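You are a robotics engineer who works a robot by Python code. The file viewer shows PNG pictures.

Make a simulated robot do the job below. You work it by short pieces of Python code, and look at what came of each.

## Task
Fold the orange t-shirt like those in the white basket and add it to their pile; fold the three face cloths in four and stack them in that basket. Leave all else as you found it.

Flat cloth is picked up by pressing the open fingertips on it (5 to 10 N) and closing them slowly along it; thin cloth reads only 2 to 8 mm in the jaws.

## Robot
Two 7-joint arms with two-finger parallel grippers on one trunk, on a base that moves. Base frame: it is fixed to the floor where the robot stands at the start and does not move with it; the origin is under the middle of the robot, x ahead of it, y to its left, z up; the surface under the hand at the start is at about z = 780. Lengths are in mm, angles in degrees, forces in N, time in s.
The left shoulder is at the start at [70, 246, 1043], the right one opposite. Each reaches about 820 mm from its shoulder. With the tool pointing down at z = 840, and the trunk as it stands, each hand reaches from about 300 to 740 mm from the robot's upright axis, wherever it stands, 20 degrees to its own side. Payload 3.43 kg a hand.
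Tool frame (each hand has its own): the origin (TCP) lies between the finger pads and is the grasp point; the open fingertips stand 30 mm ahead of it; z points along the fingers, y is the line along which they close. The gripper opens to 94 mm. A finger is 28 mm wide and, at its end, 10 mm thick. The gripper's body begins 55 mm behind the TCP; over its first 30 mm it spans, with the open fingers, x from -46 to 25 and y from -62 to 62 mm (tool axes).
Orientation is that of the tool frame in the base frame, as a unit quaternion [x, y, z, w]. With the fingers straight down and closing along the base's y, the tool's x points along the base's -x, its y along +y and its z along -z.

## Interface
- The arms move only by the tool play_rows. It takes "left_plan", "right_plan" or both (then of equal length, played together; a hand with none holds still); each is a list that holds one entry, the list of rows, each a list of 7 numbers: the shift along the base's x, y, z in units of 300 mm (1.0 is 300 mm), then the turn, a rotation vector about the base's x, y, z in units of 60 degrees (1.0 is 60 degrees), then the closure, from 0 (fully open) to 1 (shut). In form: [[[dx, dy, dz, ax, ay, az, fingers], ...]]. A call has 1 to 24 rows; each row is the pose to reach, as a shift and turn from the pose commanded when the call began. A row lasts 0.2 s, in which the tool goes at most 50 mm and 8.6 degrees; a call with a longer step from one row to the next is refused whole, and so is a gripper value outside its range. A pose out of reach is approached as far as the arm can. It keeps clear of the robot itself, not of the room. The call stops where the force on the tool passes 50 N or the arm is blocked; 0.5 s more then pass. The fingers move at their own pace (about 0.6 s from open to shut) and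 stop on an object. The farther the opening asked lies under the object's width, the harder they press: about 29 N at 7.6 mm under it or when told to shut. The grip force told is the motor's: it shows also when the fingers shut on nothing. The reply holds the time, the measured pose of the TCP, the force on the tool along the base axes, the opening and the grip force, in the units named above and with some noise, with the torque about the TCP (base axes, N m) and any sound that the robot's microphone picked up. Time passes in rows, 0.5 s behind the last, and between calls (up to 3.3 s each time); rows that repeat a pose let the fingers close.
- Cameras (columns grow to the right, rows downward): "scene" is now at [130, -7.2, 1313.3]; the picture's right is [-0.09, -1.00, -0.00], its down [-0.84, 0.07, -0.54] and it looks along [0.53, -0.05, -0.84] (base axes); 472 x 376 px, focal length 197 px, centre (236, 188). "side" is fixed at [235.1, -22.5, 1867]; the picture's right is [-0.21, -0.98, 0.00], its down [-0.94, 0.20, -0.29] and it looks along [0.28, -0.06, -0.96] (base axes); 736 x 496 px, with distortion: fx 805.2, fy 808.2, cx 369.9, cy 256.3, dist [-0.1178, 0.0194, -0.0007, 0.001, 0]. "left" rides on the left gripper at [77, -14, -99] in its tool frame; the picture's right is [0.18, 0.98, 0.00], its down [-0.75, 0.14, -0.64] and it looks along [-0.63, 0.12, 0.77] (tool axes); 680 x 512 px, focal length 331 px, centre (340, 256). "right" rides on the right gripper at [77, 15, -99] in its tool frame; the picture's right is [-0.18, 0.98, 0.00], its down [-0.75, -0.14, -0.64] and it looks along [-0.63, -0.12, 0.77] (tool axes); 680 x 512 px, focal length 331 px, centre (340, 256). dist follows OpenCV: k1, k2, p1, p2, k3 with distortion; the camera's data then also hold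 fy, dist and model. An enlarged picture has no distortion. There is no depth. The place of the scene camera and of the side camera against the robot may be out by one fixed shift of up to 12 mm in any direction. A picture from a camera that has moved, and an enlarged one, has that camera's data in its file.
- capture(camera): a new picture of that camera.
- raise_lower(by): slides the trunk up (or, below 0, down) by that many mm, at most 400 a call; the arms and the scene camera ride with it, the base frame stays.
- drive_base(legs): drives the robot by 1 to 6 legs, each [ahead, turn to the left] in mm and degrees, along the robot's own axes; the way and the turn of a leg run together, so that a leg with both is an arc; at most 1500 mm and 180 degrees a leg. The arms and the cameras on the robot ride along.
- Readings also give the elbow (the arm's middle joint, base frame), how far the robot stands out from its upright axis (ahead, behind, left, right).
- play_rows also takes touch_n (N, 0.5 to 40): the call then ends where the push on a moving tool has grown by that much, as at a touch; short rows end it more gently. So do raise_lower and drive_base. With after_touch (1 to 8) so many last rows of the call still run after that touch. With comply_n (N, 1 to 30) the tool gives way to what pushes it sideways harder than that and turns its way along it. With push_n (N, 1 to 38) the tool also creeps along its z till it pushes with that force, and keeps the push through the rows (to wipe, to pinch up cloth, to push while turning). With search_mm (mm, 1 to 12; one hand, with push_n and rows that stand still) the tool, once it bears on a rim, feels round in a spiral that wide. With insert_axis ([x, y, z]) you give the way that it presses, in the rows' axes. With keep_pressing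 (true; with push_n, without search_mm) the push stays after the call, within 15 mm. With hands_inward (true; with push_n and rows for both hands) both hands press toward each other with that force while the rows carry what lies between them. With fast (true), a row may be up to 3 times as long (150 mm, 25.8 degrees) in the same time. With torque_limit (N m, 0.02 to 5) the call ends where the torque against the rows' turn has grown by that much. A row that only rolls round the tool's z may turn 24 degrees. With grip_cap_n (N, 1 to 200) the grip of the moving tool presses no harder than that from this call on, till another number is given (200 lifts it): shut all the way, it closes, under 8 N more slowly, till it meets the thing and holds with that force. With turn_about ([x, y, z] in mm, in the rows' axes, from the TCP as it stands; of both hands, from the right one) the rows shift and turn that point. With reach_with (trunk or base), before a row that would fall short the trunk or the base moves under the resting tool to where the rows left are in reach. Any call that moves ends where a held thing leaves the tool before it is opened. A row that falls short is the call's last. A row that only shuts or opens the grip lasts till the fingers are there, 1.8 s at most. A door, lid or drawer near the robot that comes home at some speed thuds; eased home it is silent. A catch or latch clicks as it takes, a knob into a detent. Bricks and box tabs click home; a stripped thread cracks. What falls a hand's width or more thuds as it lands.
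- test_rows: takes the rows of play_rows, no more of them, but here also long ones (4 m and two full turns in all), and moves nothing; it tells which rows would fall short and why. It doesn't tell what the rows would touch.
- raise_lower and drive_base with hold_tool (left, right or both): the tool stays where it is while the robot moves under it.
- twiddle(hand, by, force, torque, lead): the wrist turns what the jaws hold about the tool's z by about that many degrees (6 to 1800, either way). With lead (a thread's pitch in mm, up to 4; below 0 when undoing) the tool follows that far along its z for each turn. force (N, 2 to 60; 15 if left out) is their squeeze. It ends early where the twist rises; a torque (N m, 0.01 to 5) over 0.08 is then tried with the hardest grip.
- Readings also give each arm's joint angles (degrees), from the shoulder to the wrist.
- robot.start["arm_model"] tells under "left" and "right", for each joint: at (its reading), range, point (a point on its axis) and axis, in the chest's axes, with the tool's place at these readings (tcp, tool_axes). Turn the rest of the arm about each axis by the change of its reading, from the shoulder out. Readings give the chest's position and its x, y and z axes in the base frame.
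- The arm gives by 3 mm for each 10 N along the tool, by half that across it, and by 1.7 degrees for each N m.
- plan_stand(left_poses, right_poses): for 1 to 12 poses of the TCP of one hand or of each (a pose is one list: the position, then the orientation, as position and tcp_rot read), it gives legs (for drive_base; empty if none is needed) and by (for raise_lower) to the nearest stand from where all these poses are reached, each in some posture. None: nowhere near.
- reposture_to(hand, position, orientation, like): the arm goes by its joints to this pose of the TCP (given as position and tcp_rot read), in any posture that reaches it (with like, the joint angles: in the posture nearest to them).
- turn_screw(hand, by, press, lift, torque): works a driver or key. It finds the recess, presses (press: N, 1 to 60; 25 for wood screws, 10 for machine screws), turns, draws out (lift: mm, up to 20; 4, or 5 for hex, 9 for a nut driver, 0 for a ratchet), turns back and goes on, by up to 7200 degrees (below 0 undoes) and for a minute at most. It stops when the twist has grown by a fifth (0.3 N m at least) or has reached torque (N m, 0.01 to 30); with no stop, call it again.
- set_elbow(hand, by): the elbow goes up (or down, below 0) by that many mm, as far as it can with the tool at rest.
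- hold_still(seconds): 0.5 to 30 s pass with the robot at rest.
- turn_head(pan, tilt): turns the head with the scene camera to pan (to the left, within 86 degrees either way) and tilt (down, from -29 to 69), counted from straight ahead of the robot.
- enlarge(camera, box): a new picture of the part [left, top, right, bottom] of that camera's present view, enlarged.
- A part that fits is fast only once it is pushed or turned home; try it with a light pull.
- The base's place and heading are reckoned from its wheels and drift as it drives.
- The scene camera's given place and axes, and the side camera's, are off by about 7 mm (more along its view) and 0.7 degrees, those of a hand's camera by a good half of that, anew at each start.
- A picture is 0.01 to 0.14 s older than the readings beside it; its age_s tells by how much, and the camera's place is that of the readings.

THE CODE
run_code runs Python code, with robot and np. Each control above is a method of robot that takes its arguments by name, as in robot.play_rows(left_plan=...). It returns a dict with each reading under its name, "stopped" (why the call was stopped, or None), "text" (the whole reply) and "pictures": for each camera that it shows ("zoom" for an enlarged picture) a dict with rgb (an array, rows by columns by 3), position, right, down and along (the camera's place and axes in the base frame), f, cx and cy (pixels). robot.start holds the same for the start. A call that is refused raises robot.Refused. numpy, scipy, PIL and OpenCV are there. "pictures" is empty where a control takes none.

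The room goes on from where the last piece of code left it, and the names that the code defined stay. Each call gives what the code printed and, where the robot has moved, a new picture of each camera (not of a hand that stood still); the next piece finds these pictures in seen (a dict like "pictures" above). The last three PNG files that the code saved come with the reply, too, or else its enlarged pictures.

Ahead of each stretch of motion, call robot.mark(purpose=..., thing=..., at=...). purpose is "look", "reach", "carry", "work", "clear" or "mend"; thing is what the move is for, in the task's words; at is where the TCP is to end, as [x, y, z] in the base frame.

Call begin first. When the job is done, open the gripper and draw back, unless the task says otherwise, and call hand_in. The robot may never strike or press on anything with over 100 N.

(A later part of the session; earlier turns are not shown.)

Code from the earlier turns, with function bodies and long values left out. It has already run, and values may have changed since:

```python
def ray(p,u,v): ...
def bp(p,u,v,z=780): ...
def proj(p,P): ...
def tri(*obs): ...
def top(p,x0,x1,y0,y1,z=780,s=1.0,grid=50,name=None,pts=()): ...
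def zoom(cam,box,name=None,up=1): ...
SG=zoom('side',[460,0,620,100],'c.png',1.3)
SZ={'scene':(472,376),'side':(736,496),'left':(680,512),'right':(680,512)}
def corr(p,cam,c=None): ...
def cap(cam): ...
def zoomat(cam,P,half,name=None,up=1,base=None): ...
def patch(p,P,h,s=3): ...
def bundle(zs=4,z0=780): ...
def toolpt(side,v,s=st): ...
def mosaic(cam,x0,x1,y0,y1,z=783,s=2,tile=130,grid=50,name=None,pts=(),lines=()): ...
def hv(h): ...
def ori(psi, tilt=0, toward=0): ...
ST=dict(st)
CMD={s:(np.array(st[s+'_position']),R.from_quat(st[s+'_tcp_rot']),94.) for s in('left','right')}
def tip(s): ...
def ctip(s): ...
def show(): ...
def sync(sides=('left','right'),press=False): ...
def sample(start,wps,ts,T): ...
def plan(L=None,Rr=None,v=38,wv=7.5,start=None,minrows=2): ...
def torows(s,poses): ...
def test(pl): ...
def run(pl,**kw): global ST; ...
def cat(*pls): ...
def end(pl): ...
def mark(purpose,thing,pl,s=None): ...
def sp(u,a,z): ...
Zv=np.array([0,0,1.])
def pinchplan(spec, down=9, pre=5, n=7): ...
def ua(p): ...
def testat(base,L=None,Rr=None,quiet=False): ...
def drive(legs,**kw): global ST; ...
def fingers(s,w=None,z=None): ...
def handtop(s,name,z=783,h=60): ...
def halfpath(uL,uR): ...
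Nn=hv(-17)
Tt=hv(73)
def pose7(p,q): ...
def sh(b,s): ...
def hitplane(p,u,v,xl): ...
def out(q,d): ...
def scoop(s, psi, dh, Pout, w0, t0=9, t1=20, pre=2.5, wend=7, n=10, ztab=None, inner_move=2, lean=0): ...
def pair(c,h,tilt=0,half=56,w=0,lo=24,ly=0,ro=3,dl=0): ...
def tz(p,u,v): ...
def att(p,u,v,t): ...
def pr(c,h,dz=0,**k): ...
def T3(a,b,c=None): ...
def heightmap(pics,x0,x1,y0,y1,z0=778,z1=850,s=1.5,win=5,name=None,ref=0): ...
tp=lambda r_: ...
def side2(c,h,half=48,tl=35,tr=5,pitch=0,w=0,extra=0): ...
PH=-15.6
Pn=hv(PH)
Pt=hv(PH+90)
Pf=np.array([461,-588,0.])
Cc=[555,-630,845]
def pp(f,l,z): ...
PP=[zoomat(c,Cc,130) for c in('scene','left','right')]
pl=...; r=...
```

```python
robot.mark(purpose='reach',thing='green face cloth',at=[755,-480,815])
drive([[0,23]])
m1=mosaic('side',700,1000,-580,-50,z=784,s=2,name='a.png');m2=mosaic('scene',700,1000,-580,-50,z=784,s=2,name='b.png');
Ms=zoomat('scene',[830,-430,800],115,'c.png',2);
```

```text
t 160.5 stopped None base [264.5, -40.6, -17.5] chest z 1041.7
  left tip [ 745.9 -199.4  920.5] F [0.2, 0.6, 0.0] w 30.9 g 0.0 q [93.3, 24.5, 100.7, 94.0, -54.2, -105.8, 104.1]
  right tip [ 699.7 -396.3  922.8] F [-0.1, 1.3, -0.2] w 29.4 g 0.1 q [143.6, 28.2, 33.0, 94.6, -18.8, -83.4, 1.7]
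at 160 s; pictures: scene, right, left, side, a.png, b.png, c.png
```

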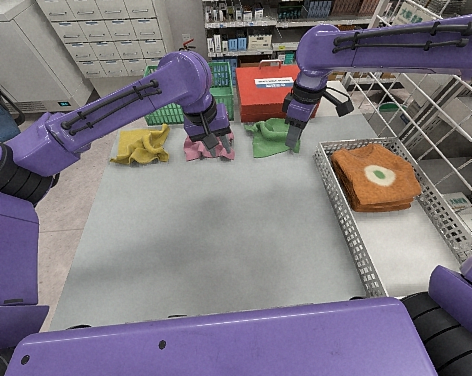

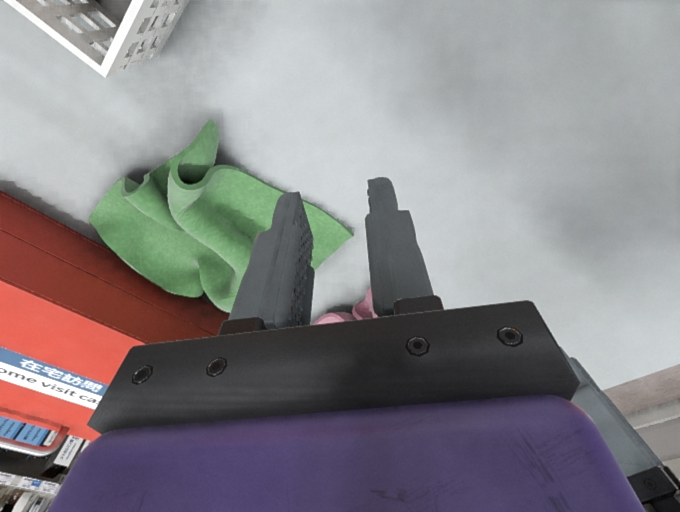

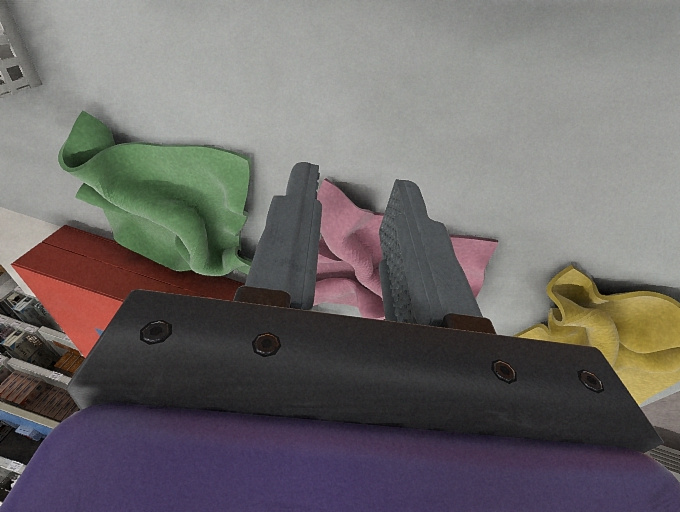

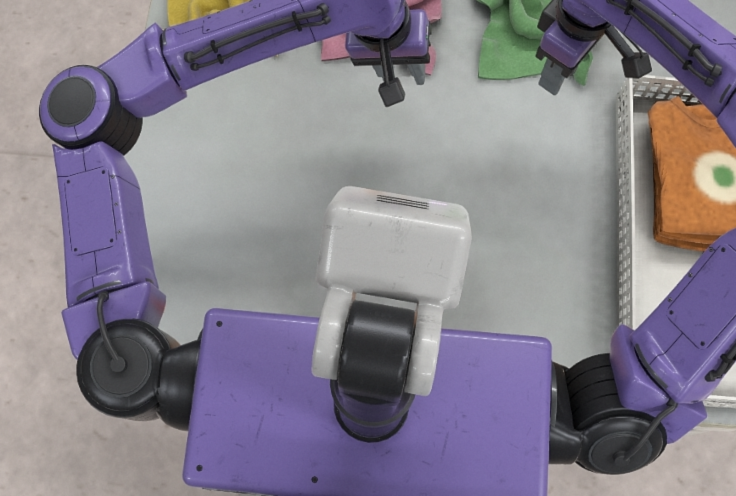

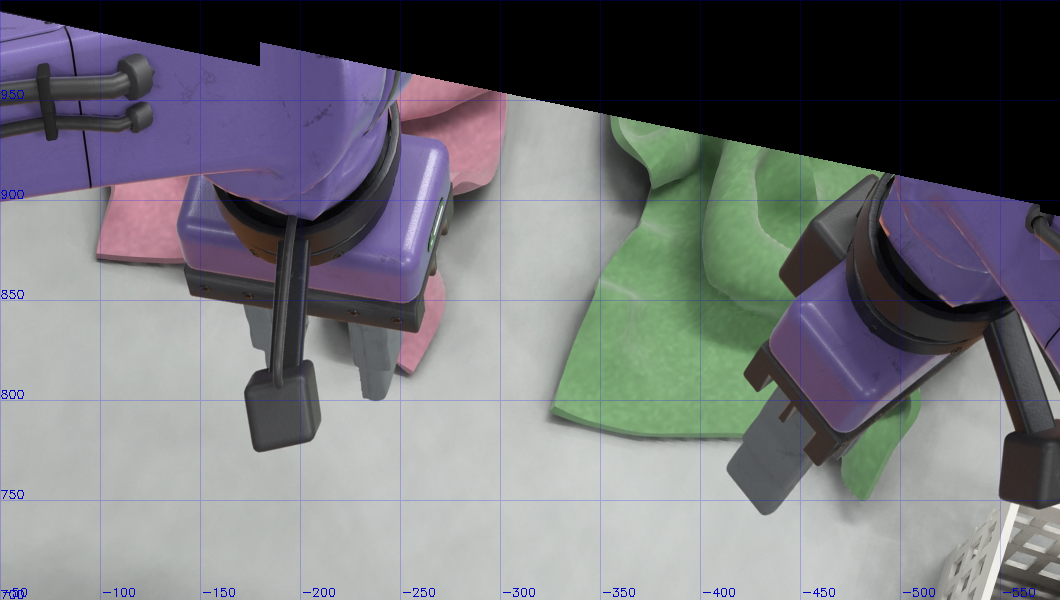

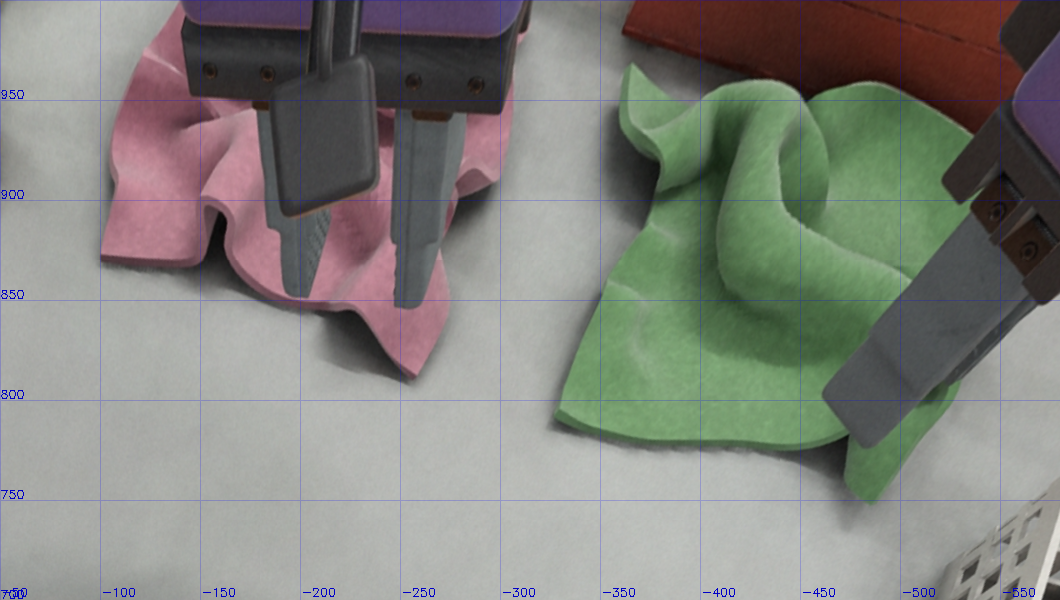

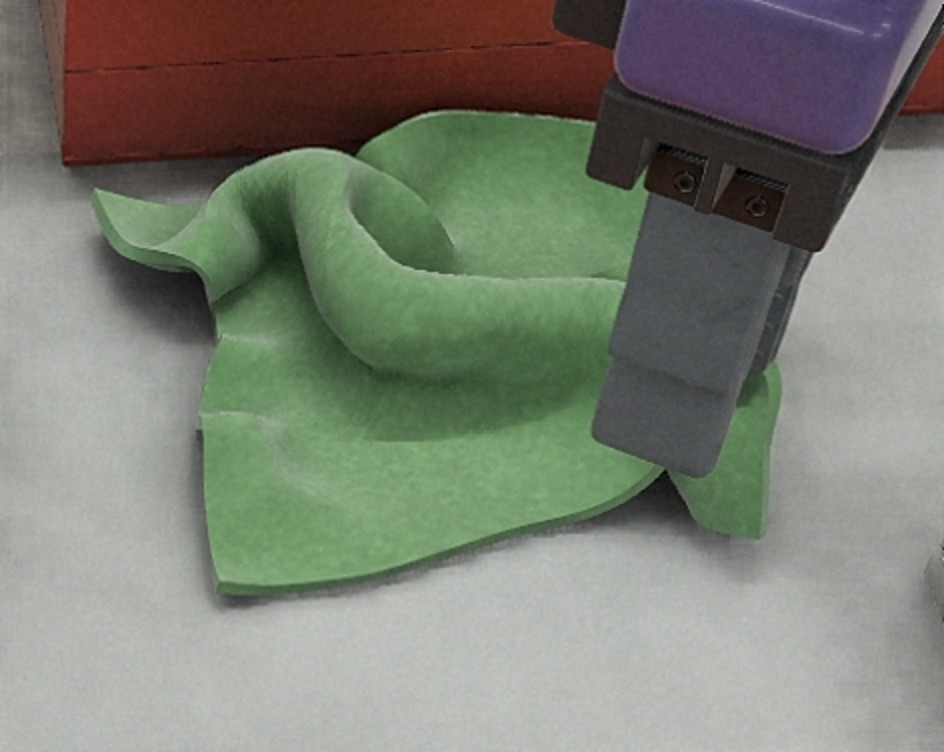

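```python
Mr=zoomat('right',[795,-490,795],60,'a.png',1.4);Ml=zoomat('left',[795,-490,795],60,'b.png',1.4);Md=corr(SG,'side')
```

```text
at 160 s; pictures: a.png, b.png
```

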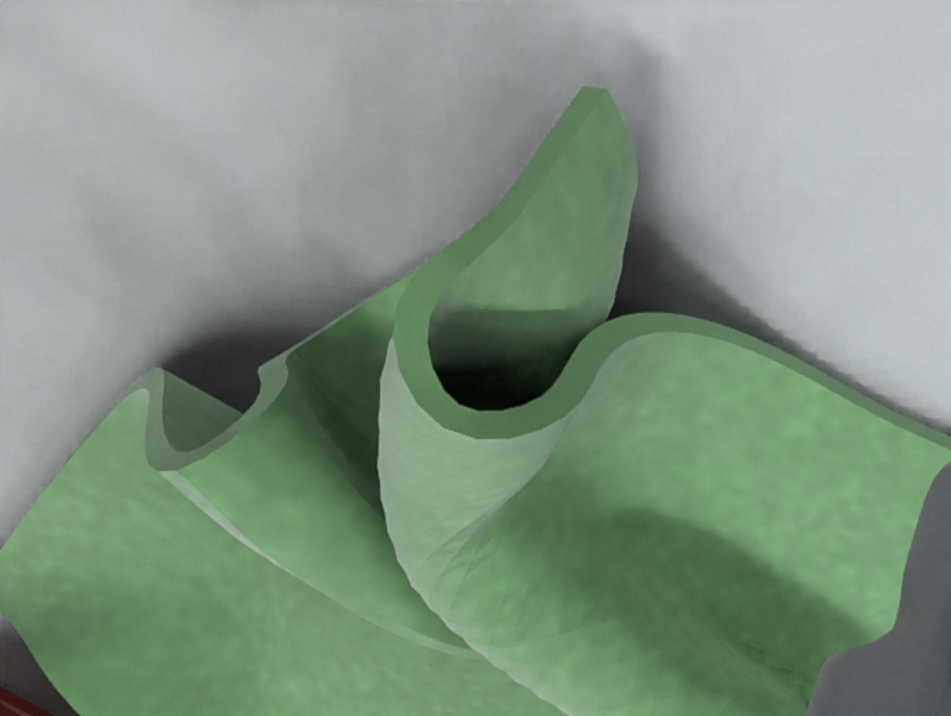

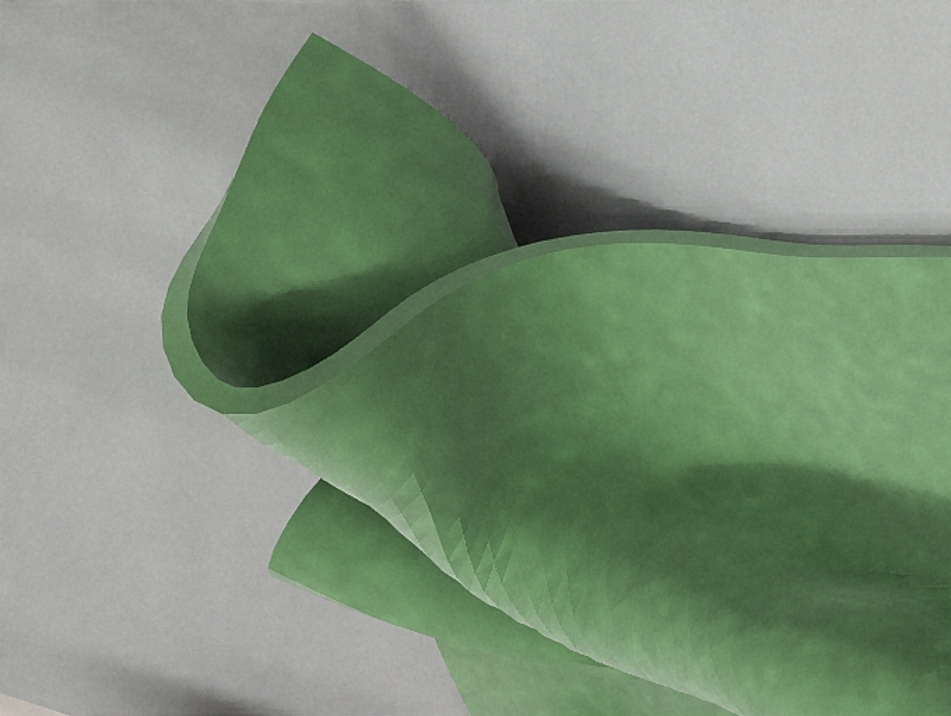

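```python
def T4(s=None,l=None,r=None,d=None,ud=1.3):
    o=[]
    if s: o.append((Ms,s[0]/2,s[1]/2))
    if l: o.append((Ml,l[0]/1.4,l[1]/1.4))
    if r: o.append((Mr,r[0]/1.4,r[1]/1.4))
    if d: o.append((Md,d[0]/ud,d[1]/ud))
    return tri(*o)
print('tip',T4((762,535),(313,33),(607,89),(730,535)))
print('foot',T4((698,522),(490,160),(637,185),(678,500)))
print('left corner',T4(s=(218,582),d=(110,486)),tri((Ms,109,291),(cap('right'),353,235),(cap('left'),248,153)))
def curve3(pa,A_,pb,B_):
    B_=np.array(B_,float);t=np.linspace(0,len(B_)-1,300);Bd=np.stack([np.interp(t,range(len(B_)),B_[:,i]) for i in(0,1)],1);res=[]
    for a in A_:
        c=[tri((pa,*a),(pb,*b)) for b in Bd];res.append(min(c,key=lambda x:x[1][0]))
    return res
for x in curve3(Ml,np.array([(268,100),(232,185),(195,270)])/1.4,Mr,np.array([(607,89),(560,150),(510,230),(450,280),(428,330),(440,385)])/1.4): print(x)
```

```text
tip (array([ 742.1, -479.1,  795.7]), [1.3, 1.1, 2.3, 3.6])
foot (array([ 763.1, -474.3,  782.1]), [1.1, 3.7, 3.1, 2.5])
left corner (array([ 796.1, -328.1,  784.2]), [1.4, 1.4]) (array([ 791.3, -330.4,  785.8]), [3.2, 1.4, 3.3])
(array([ 747.8, -483.1,  806.5]), [0.0, 0.0])
(array([ 755.5, -484.2,  818.1]), [0.0, 0.0])
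(array([ 764.2, -488.8,  827.5]), [0.0, 0.0])
at 160 s; pictures: none, as the robot has not moved
```

```python
sL=scoop('left',-102,168,np.array([791,-330,0])+17*hv(-102)+6*hv(168),36,t0=16,t1=22,pre=1.7,wend=5,n=7)
qR=ori(-13,40,-13);gR=np.array([765,-482,797.])
a=plan([(tp(sL[0])+[-12,14,60],ori(-80,16,-30),36),(tp(sL[0])+10*Zv,sL[0][1],36)],[(gR+[-42,12,62],ori(-3,32,-13),38),(gR-12*qR.apply([0,0,1]),qR,38)],v=28)
r=test(cat(a,{'left':sL,'right':[(gR-qR.apply([0,0,30]),qR,38)]*len(sL)}))
for v_ in([77,15,-99],[95,0,-99],[25,-62,-55],[25,62,-55]): P=gR+qR.apply(np.array(v_)-[0,0,30]);print(P,round(P@Nn),round(P@Tt))
if 'every row' in r['text']:
    mark('reach','green face cloth',a);run(a)
    zoomat('left',tip('left'),55,'a.png',1.2);zoomat('right',tip('right'),55,'b.png',1.2);zoomat('scene',[770,-410,800],100,'c.png',2);
```

```text
22 rows: every row is in reach
[ 630.1 -435.5  846.3] 730 -232
[ 613.3 -447.   834.8] 717 -248
[ 679.2 -525.8  846. ] 803 -304
[ 707.1 -405.   846. ] 795 -181
t 163.8 stopped None base [264.5, -40.6, -17.5] chest z 1041.8
  left tip [ 799.  -348.   796.8] F [-0.3, -0.1, -0.5] w 37.0 g 0.1 q [83.2, -19.8, 96.5, 36.2, -84.2, -99.2, 2.3]
  right tip [ 758.  -479.5  806.4] F [0.6, 0.3, 1.8] w 38.6 g 0.0 q [140.2, -9.2, -11.1, 112.2, -58.0, 22.6, 48.7]
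   ["left joints allow a turn about the tool's z of: [170.0, -170.0]", "right joints allow a turn about the tool's z of: [300.0, -20.0]"]
at 164 s; pictures: scene, right, left, side, a.png, b.png, c.png
```

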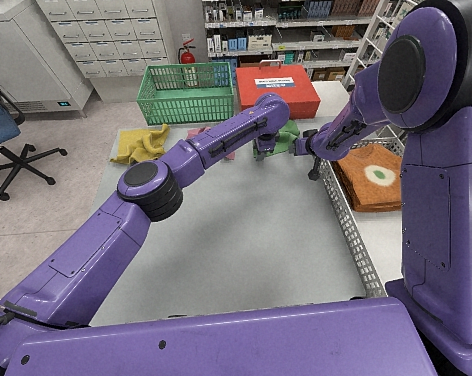

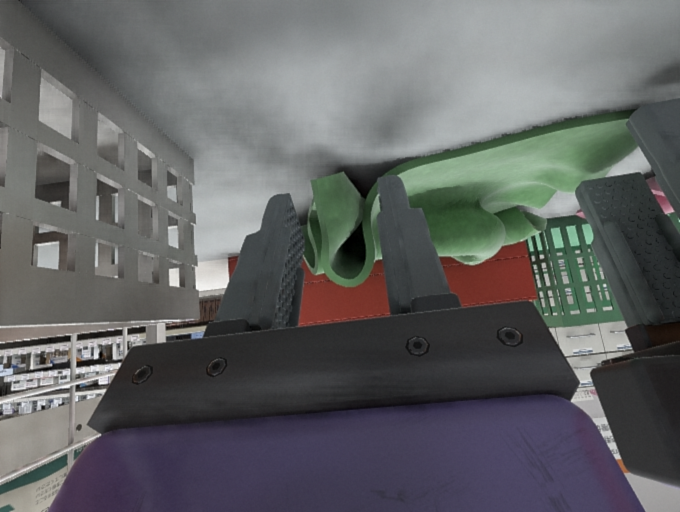

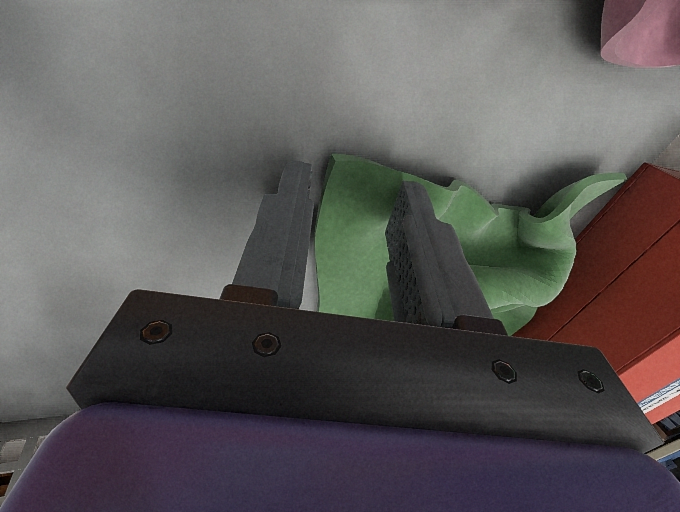

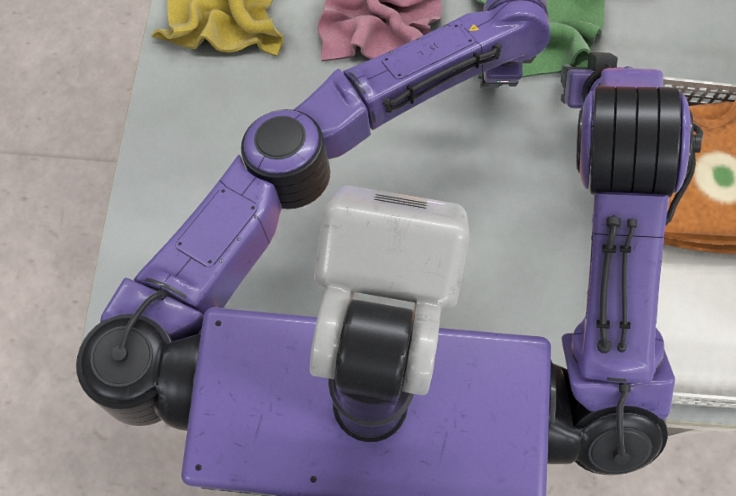

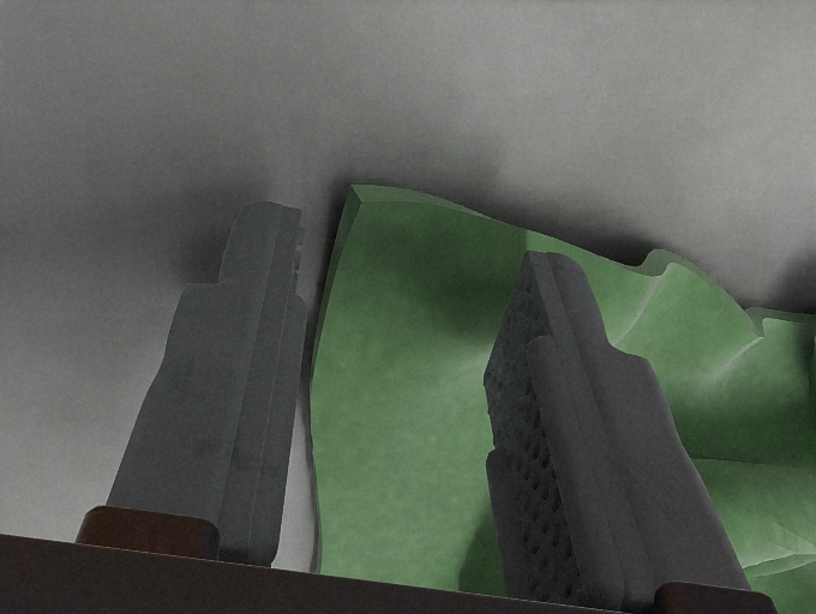

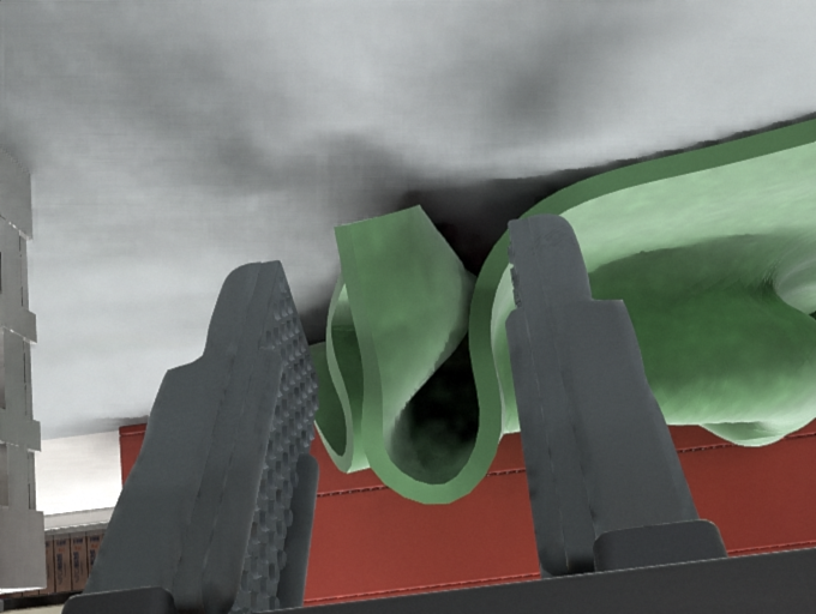

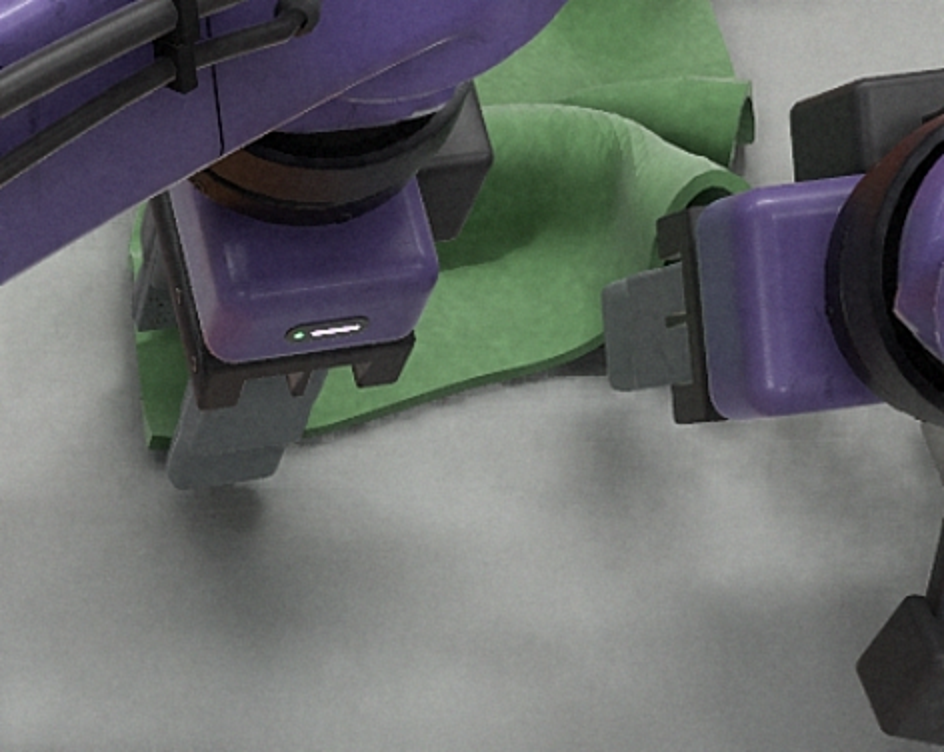

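```python
def nt(n,t,z=0): return n*Nn+t*Tt+z*Zv
gR=np.array([761,-481,799.])
a=plan([(tp(sL[0]),None,36)],[(gR,qR,27)],v=8)
pR_=gR-qR.apply([0,0,30])
b={'left':sL[1:]+[sL[-1]]*2,'right':[(pR_,qR,w) for w in(21,15,9,0,0,0,0,0,0)]}
g=cat(a,b)
c=plan([(nt(860,-80,830),ori(-104,16,-15),0),(nt(810,-20,940),ori(-107,14,-17),0),(nt(770,50,1050),ori(-107,20,-17),0)],
       [(nt(860,-232,845),ori(8,30,-25),0),(nt(810,-200,942),out(ori(45,18,-17),0),0),(nt(770,-145,1050),out(ori(73,20,-17),-6),0)],start=end(g),v=28)
r=test(cat(g,c))
if 'every row' in r['text']:
    run(g);zoomat('right',tip('right'),55,'b.png',1.2);zoomat('left',tip('left'),55,'c.png',1.2)
    print(ST['left_gripper_width'],ST['right_gripper_width'])
```

```text
29 rows: every row is in reach
t 167.0 stopped None base [264.5, -40.6, -17.5] chest z 1041.8
  left tip [ 809.3 -351.   785.8] F [-2.4, 0.7, 3.7] w 6.7 g 7.9 q [82.8, -17.9, 91.4, 40.9, -89.5, -93.2, 4.7]
  right tip [ 760.9 -480.2  799.9] F [1.0, 0.9, 0.8] w 3.0 g 28.9 q [138.5, -9.7, -11.4, 111.0, -57.0, 23.2, 48.1]
   ["left joints allow a turn about the tool's z of: [170.0, -160.0]", "right joints allow a turn about the tool's z of: [310.0, -20.0]"]
6.7 3.0
at 167 s; pictures: scene, right, left, side, b.png, c.png
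```

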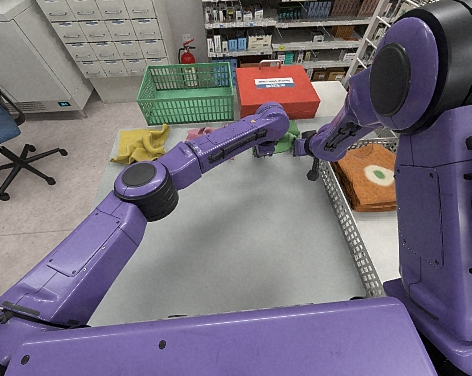

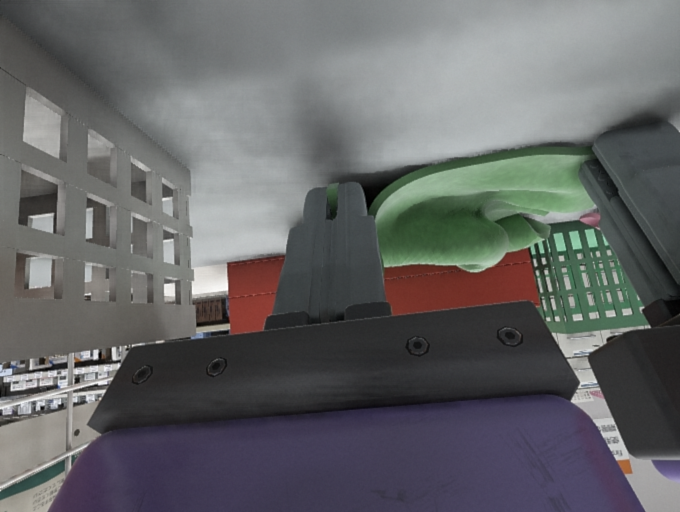

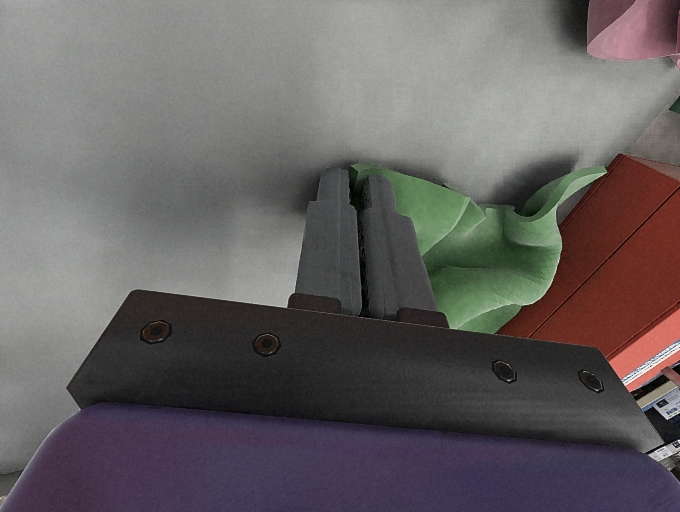

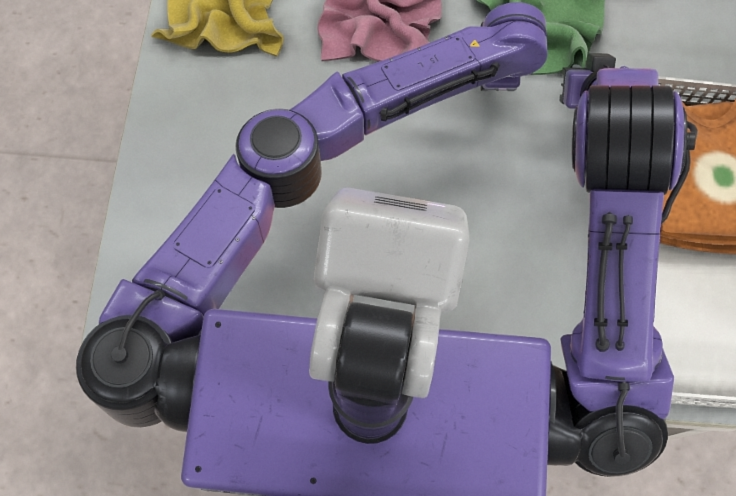

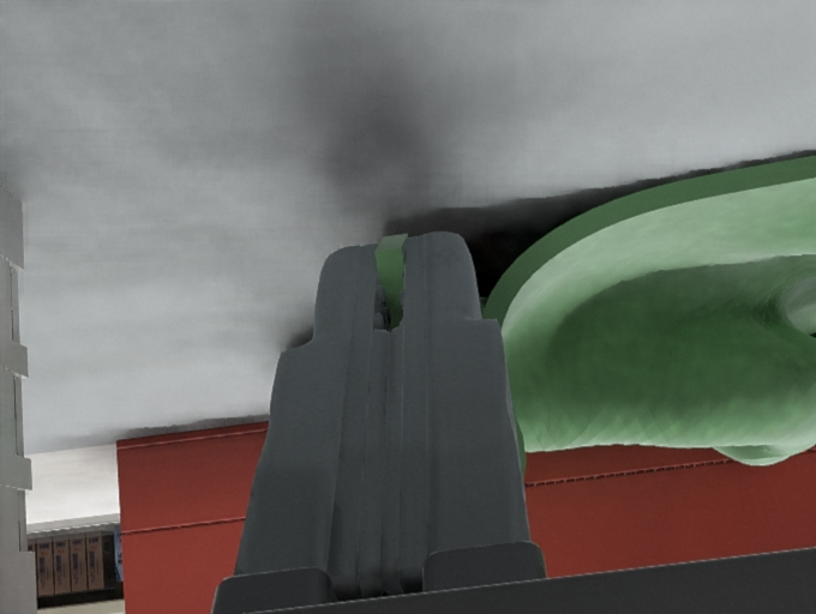

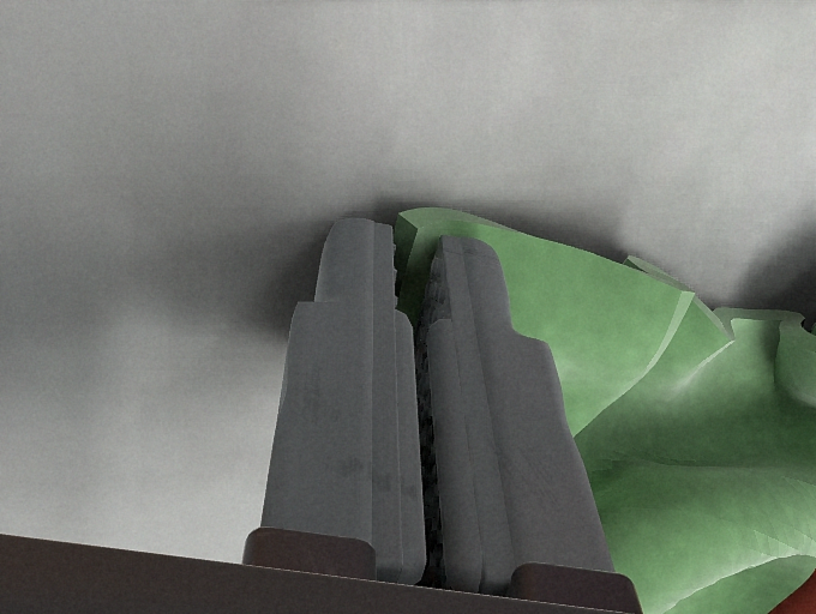

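```python
mark('work','green face cloth',c)
run({s:v[:5] for s,v in c.items()})
zoomat('left',tip('left'),55,'c.png',1.2)
if ST['left_gripper_width']>2.2 and not ST['stopped']:
    run({s:v[5:] for s,v in c.items()})
    Ms=zoomat('scene',nt(780,-47,930),170,'a.png',2)
```

```text
t 168.8 stopped None base [264.5, -40.6, -17.5] chest z 1042.1
  left tip [ 797.3 -323.2  837.5] F [0.4, -0.7, -1.7] w 2.6 g 28.9 q [86.2, -10.2, 97.9, 51.9, -78.8, -106.0, 8.2]
  right tip [ 753.3 -471.2  852.1] F [0.4, 0.4, 0.3] w 2.9 g 28.6 q [146.2, 22.6, 13.7, 106.9, -62.4, -31.5, 32.6]
   ["left joints allow a turn about the tool's z of: [180.0, -170.0]", "right joints allow a turn about the tool's z of: [230.0, -210.0]"]
t 172.3 stopped None base [264.5, -40.6, -17.5] chest z 1041.7
  left tip [ 750.8 -176.8 1049.8] F [0.7, -0.3, -1.3] w 2.6 g 28.9 q [108.1, 19.0, 104.7, 91.3, -43.5, -131.7, 30.5]
  right tip [ 694.1 -363.4 1050.5] F [1.0, -0.8, 0.3] w 2.9 g 29.3 q [159.0, 31.5, 43.5, 104.4, -30.7, -87.5, -15.2]
   ["left joints allow a turn about the tool's z of: [220.0, -200.0]", "right joints allow a turn about the tool's z of: [200.0, -210.0]"]
at 172 s; pictures: scene, right, left, side, c.png, a.png
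```

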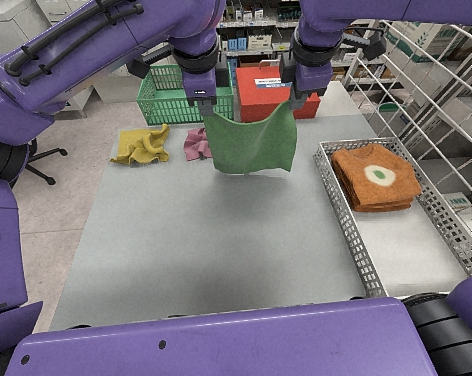

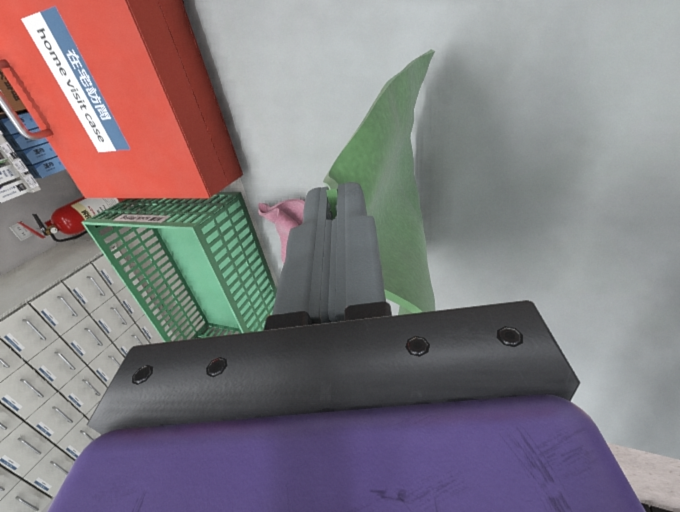

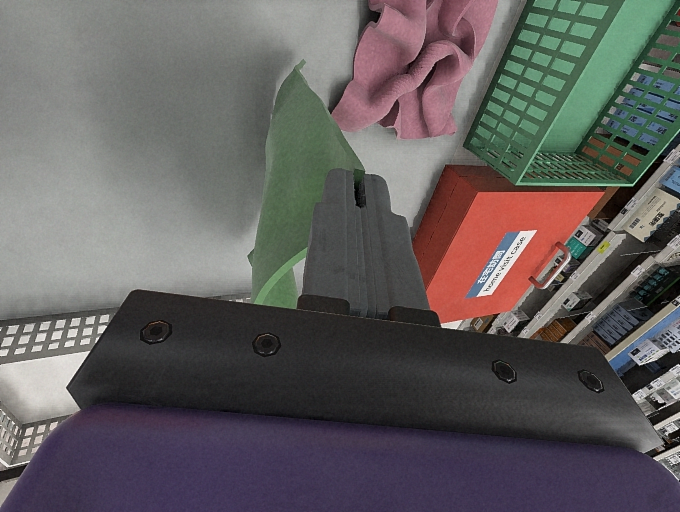

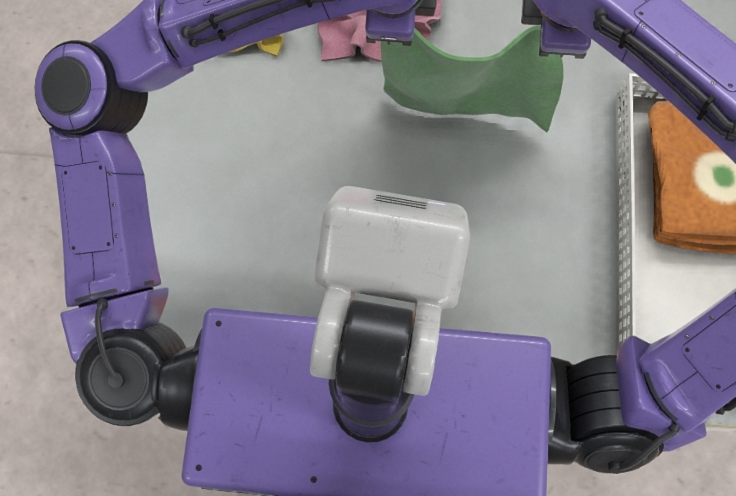

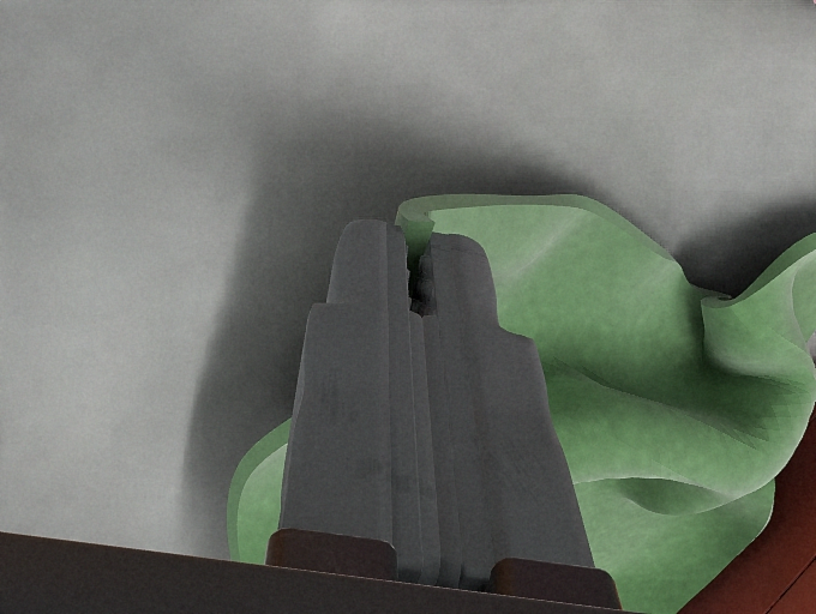

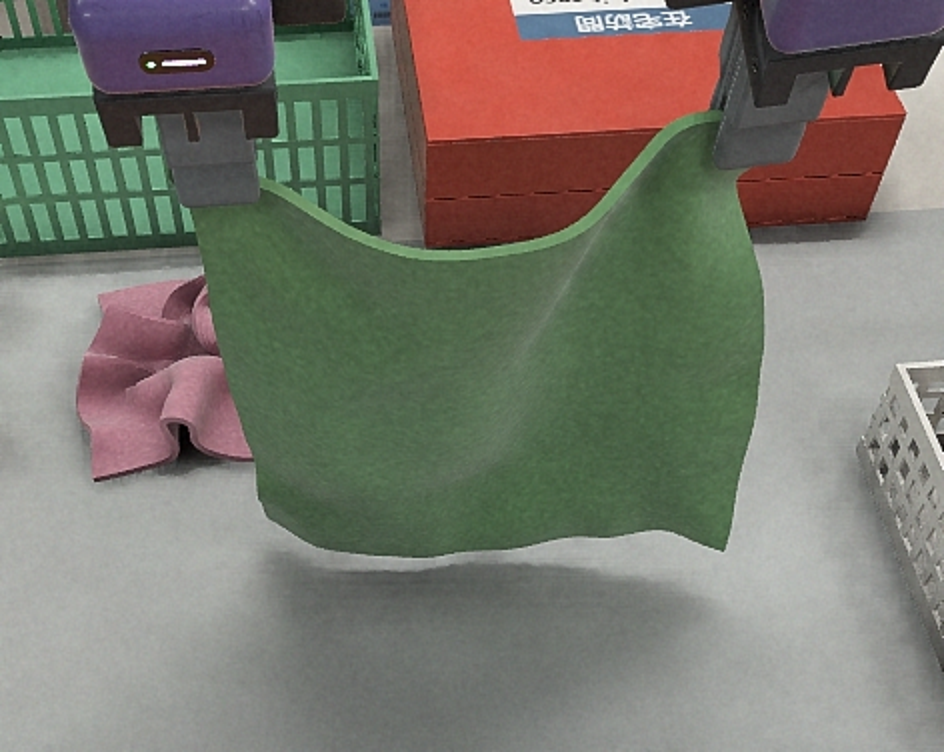

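```python
def NT(p): p=np.array(p);return np.array([p@Nn,p@Tt,p[2]]).round(1)
B={c:cap(c) for c in SZ}
cl=tri((Ms,258/2,497/2),(B['left'],303,60),(B['side'],383,88));cr=tri((Ms,726/2,551/2),(B['right'],434,50),(B['side'],548,132))
print(NT(cl[0]),cl[1],NT(cr[0]),cr[1],np.linalg.norm(cl[0]-cr[0]))
Md=zoomat('side',nt(780,-47,930),140,'a.png',1.4)
E=curve3(Ms,np.array([(262,184),(330,222),(400,250),(470,254),(540,243),(600,205),(660,140),(718,116)])/2,B['side'],[(412,28),(420,35),(432,44),(445,54),(462,59),(480,59),(497,55),(510,44),(522,33),(538,25)])
for e in E: print(NT(e[0]),e[1])
print(NT(tip('left')),NT(tip('right')))
```

```text
[803.2  61.7 825.6] [2.0, 0.8, 2.3] [ 759.2 -184.6  807.5] [2.8, 1.1, 3.9] 250.8818646295503
[ 754.8   34.  1055.5] [3.4, 3.4]
[ 753.8   14.4 1038. ] [0.1, 0.1]
[ 736.1   -9.4 1037.8] [0.0, 0.0]
[ 729.8  -33.5 1039.1] [0.1, 0.1]
[ 736.1  -59.9 1036.6] [0.1, 0.1]
[ 757.2  -86.1 1034.5] [0.0, 0.0]
[ 773.3 -109.7 1048.7] [0.0, 0.0]
[ 763.6 -119.4 1066.4] [6.0, 6.0]
[ 769.7   50.4 1049.8] [ 770.  -144.6 1050.5]
at 173 s; pictures: a.png
```

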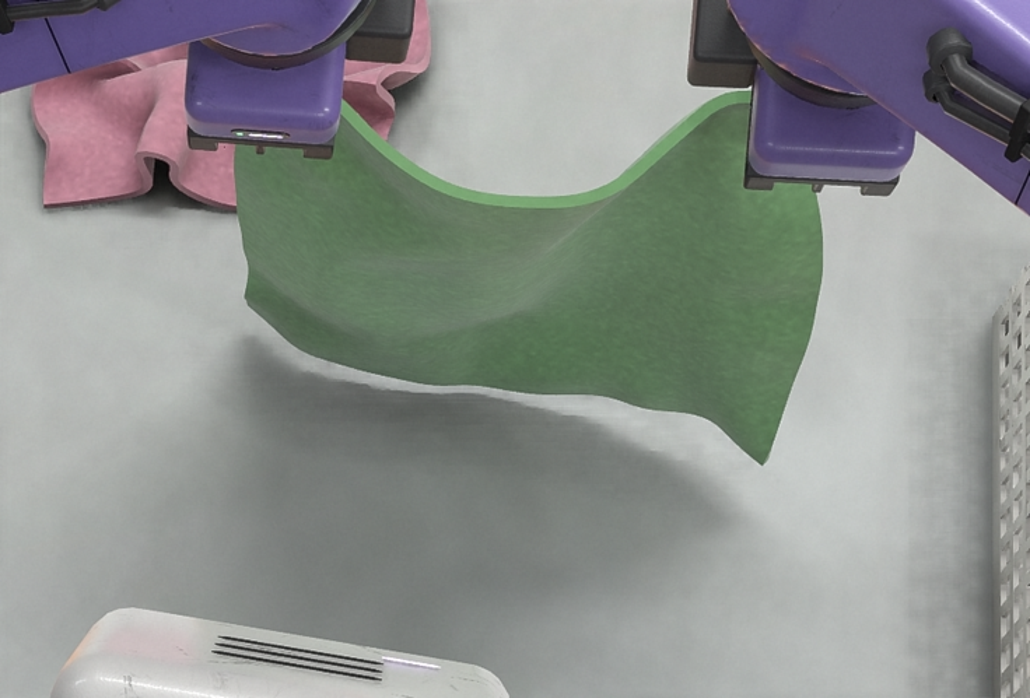

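```python
def two(n,tc,z,half=112,tilt=0,ly=0,ry=0,lo=0,ro=0,h=-17,dzr=0):
    c=nt(n,tc,z)
    return (c+half*hv(h+90),out(ori(h-90+ly,tilt,h+ly),lo),0),(c-half*hv(h+90)+dzr*Zv,out(ori(h+90+ry,tilt,h+ry),ro),0)
def P2(W,**k): return plan([w[0] for w in W],[w[1] for w in W],**k)
W=[two(795,-40,1042,tilt=15,ro=-14,dzr=-3),two(760,-35,1012,tilt=12,ro=-14,dzr=-3),two(680,-30,968,tilt=8,ro=-14,dzr=-3),two(600,-25,895,tilt=0,ro=-14,dzr=-3)]
pl=P2(W,v=24);r=test(pl)
if 'every row' in r['text']:
    mark('work','green face cloth',pl);run(pl)
    Ms=zoomat('scene',nt(720,-30,800),170,'a.png',2)
```

```text
14 rows: every row is in reach
t 176.4 stopped None base [264.5, -40.6, -17.5] chest z 1041.9
  left tip [599.7 -91.4 895.3] F [0.4, 0.3, -0.9] w 2.6 g 29.5 q [95.9, 34.0, 98.3, 126.2, -39.0, -118.8, 44.0]
  right tip [ 533.6 -305.8  892.8] F [0.8, 0.0, -0.1] w 2.9 g 29.0 q [153.7, 32.9, 43.9, 134.0, -30.8, -86.0, 4.5]
   ["left joints allow a turn about the tool's z of: [250.0, -200.0]", "right joints allow a turn about the tool's z of: [190.0, -240.0]"]
at 177 s; pictures: scene, right, left, side, a.png
```

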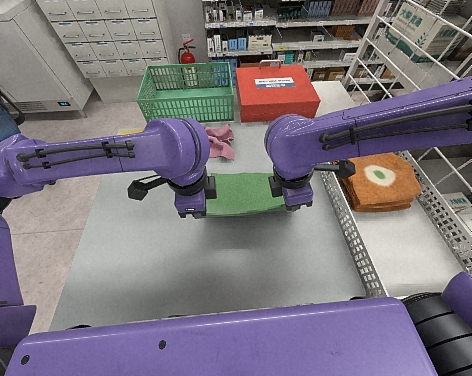

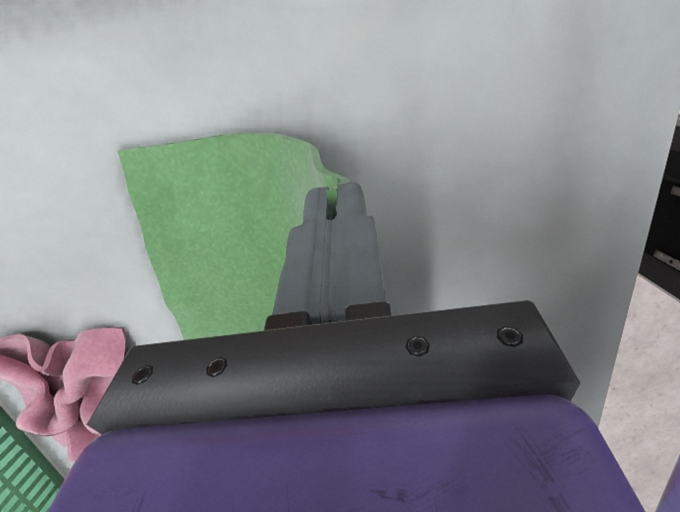

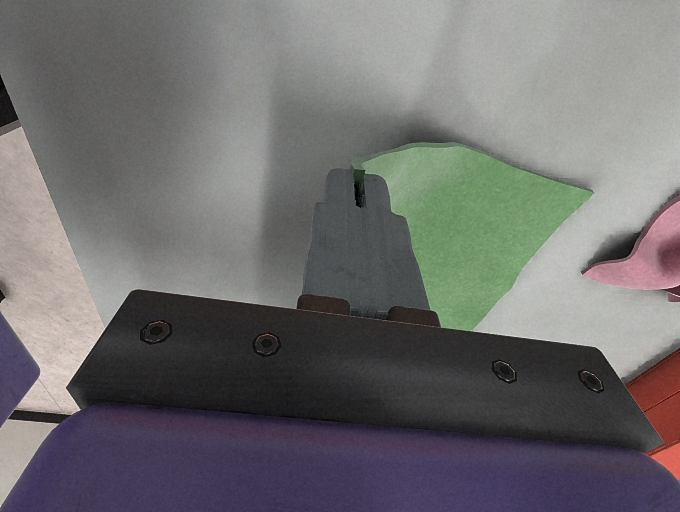

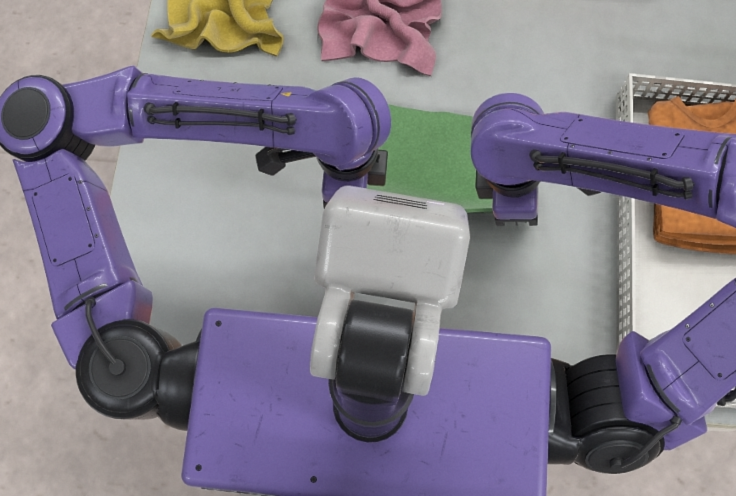

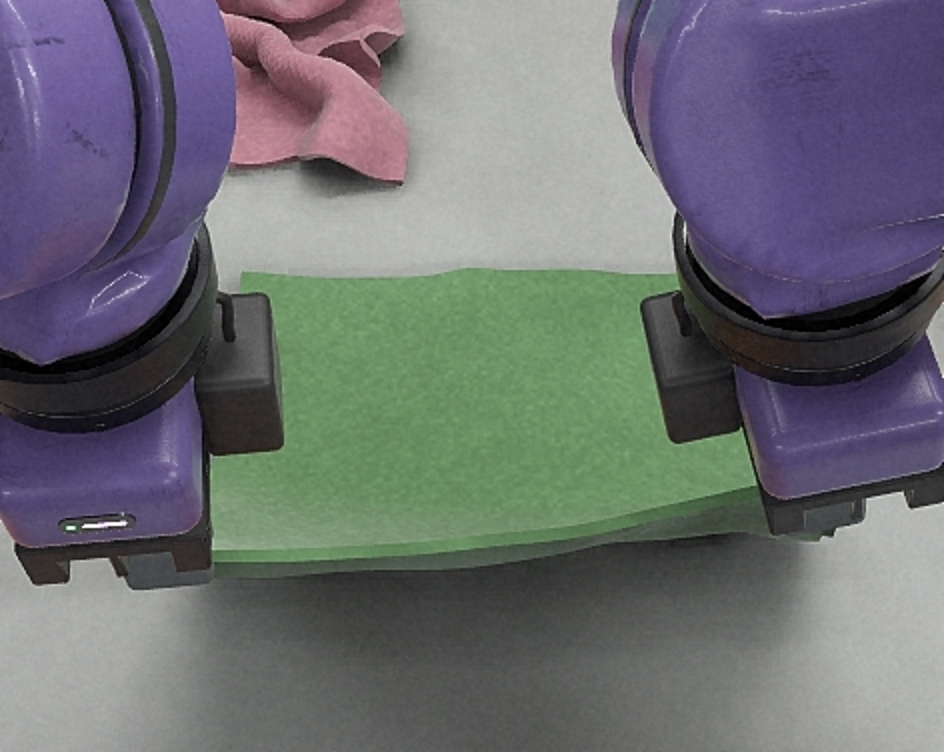

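```python
B={c:cap(c) for c in SZ}
cl=bp(B['left'],593,191,785);cr=bp(B['right'],119,150,785)
print(NT(cl),NT(bp(Ms,121,136,785)),NT(cr),np.linalg.norm(cl-cr))
def foldover(cl,cr,Ls=257,bl=8,br=16,ml=16,mr=17,ly=0,ry=0,lo=0,ro=0,tilt=22,zend=797):
    cl=cl*[1,1,0];cr=cr*[1,1,0];e=(cl-cr)/np.linalg.norm(cl-cr);h=np.degrees(np.arctan2(e[1],e[0]))-90;f=hv(h)
    mid=(cl+cr)/2+e*(mr-ml)/2;half=np.linalg.norm((ctip('left')-ctip('right'))[:2])/2;L=[];Rr=[]
    for x,z,k in((-.02,.93,.2),(.3,.72,.5),(.65,.42,.8),(1,0,1)):
        for lst,sg,b_,y_,o_ in((L,1,bl,ly,lo),(Rr,-1,br,ry,ro)):
            r_=Ls/2-b_
            lst.append((mid+sg*half*e+f*(-Ls/2+x*r_)+Zv*(785+z*r_+(zend-785)*k**3),out(ori(h-sg*90+y_*k,-tilt*k,h+y_*k),o_*(1-k)),0))
    return plan(L,Rr,v=20,wv=6)
pl=foldover(cl,cr,ry=18,ro=-14);r=test(pl)
if 'every row' in r['text']:
    mark('work','green face cloth',pl);run(pl)
    Ms=zoomat('scene',nt(720,-30,800),140,'a.png',2);zoomat('left',tip('left'),65,'b.png',1.2);zoomat('right',tip('right'),65,'c.png',1.2)
```

```text
[802.1  71.7 785. ] [800.6  74.2 785. ] [ 768.5 -177.8  785. ] 251.6976385541319
15 rows: every row is in reach
t 180.2 stopped None base [264.5, -40.6, -17.5] chest z 1041.6
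  left tip [ 774.5 -174.2  797.3] F [-0.4, 0.9, 1.6] w 2.2 g 28.7 q [82.8, 3.8, 95.7, 50.6, -33.5, -135.6, 2.3]
  right tip [ 673.9 -374.1  797.5] F [-0.4, 0.7, -0.1] w 2.9 g 29.5 q [115.9, 25.9, 44.2, 82.7, -18.4, -99.3, -33.9]
   ["left joints allow a turn about the tool's z of: [190.0, -210.0]", "right joints allow a turn about the tool's z of: [250.0, -190.0]"]
at 180 s; pictures: scene, right, left, side, a.png, b.png, c.png
```

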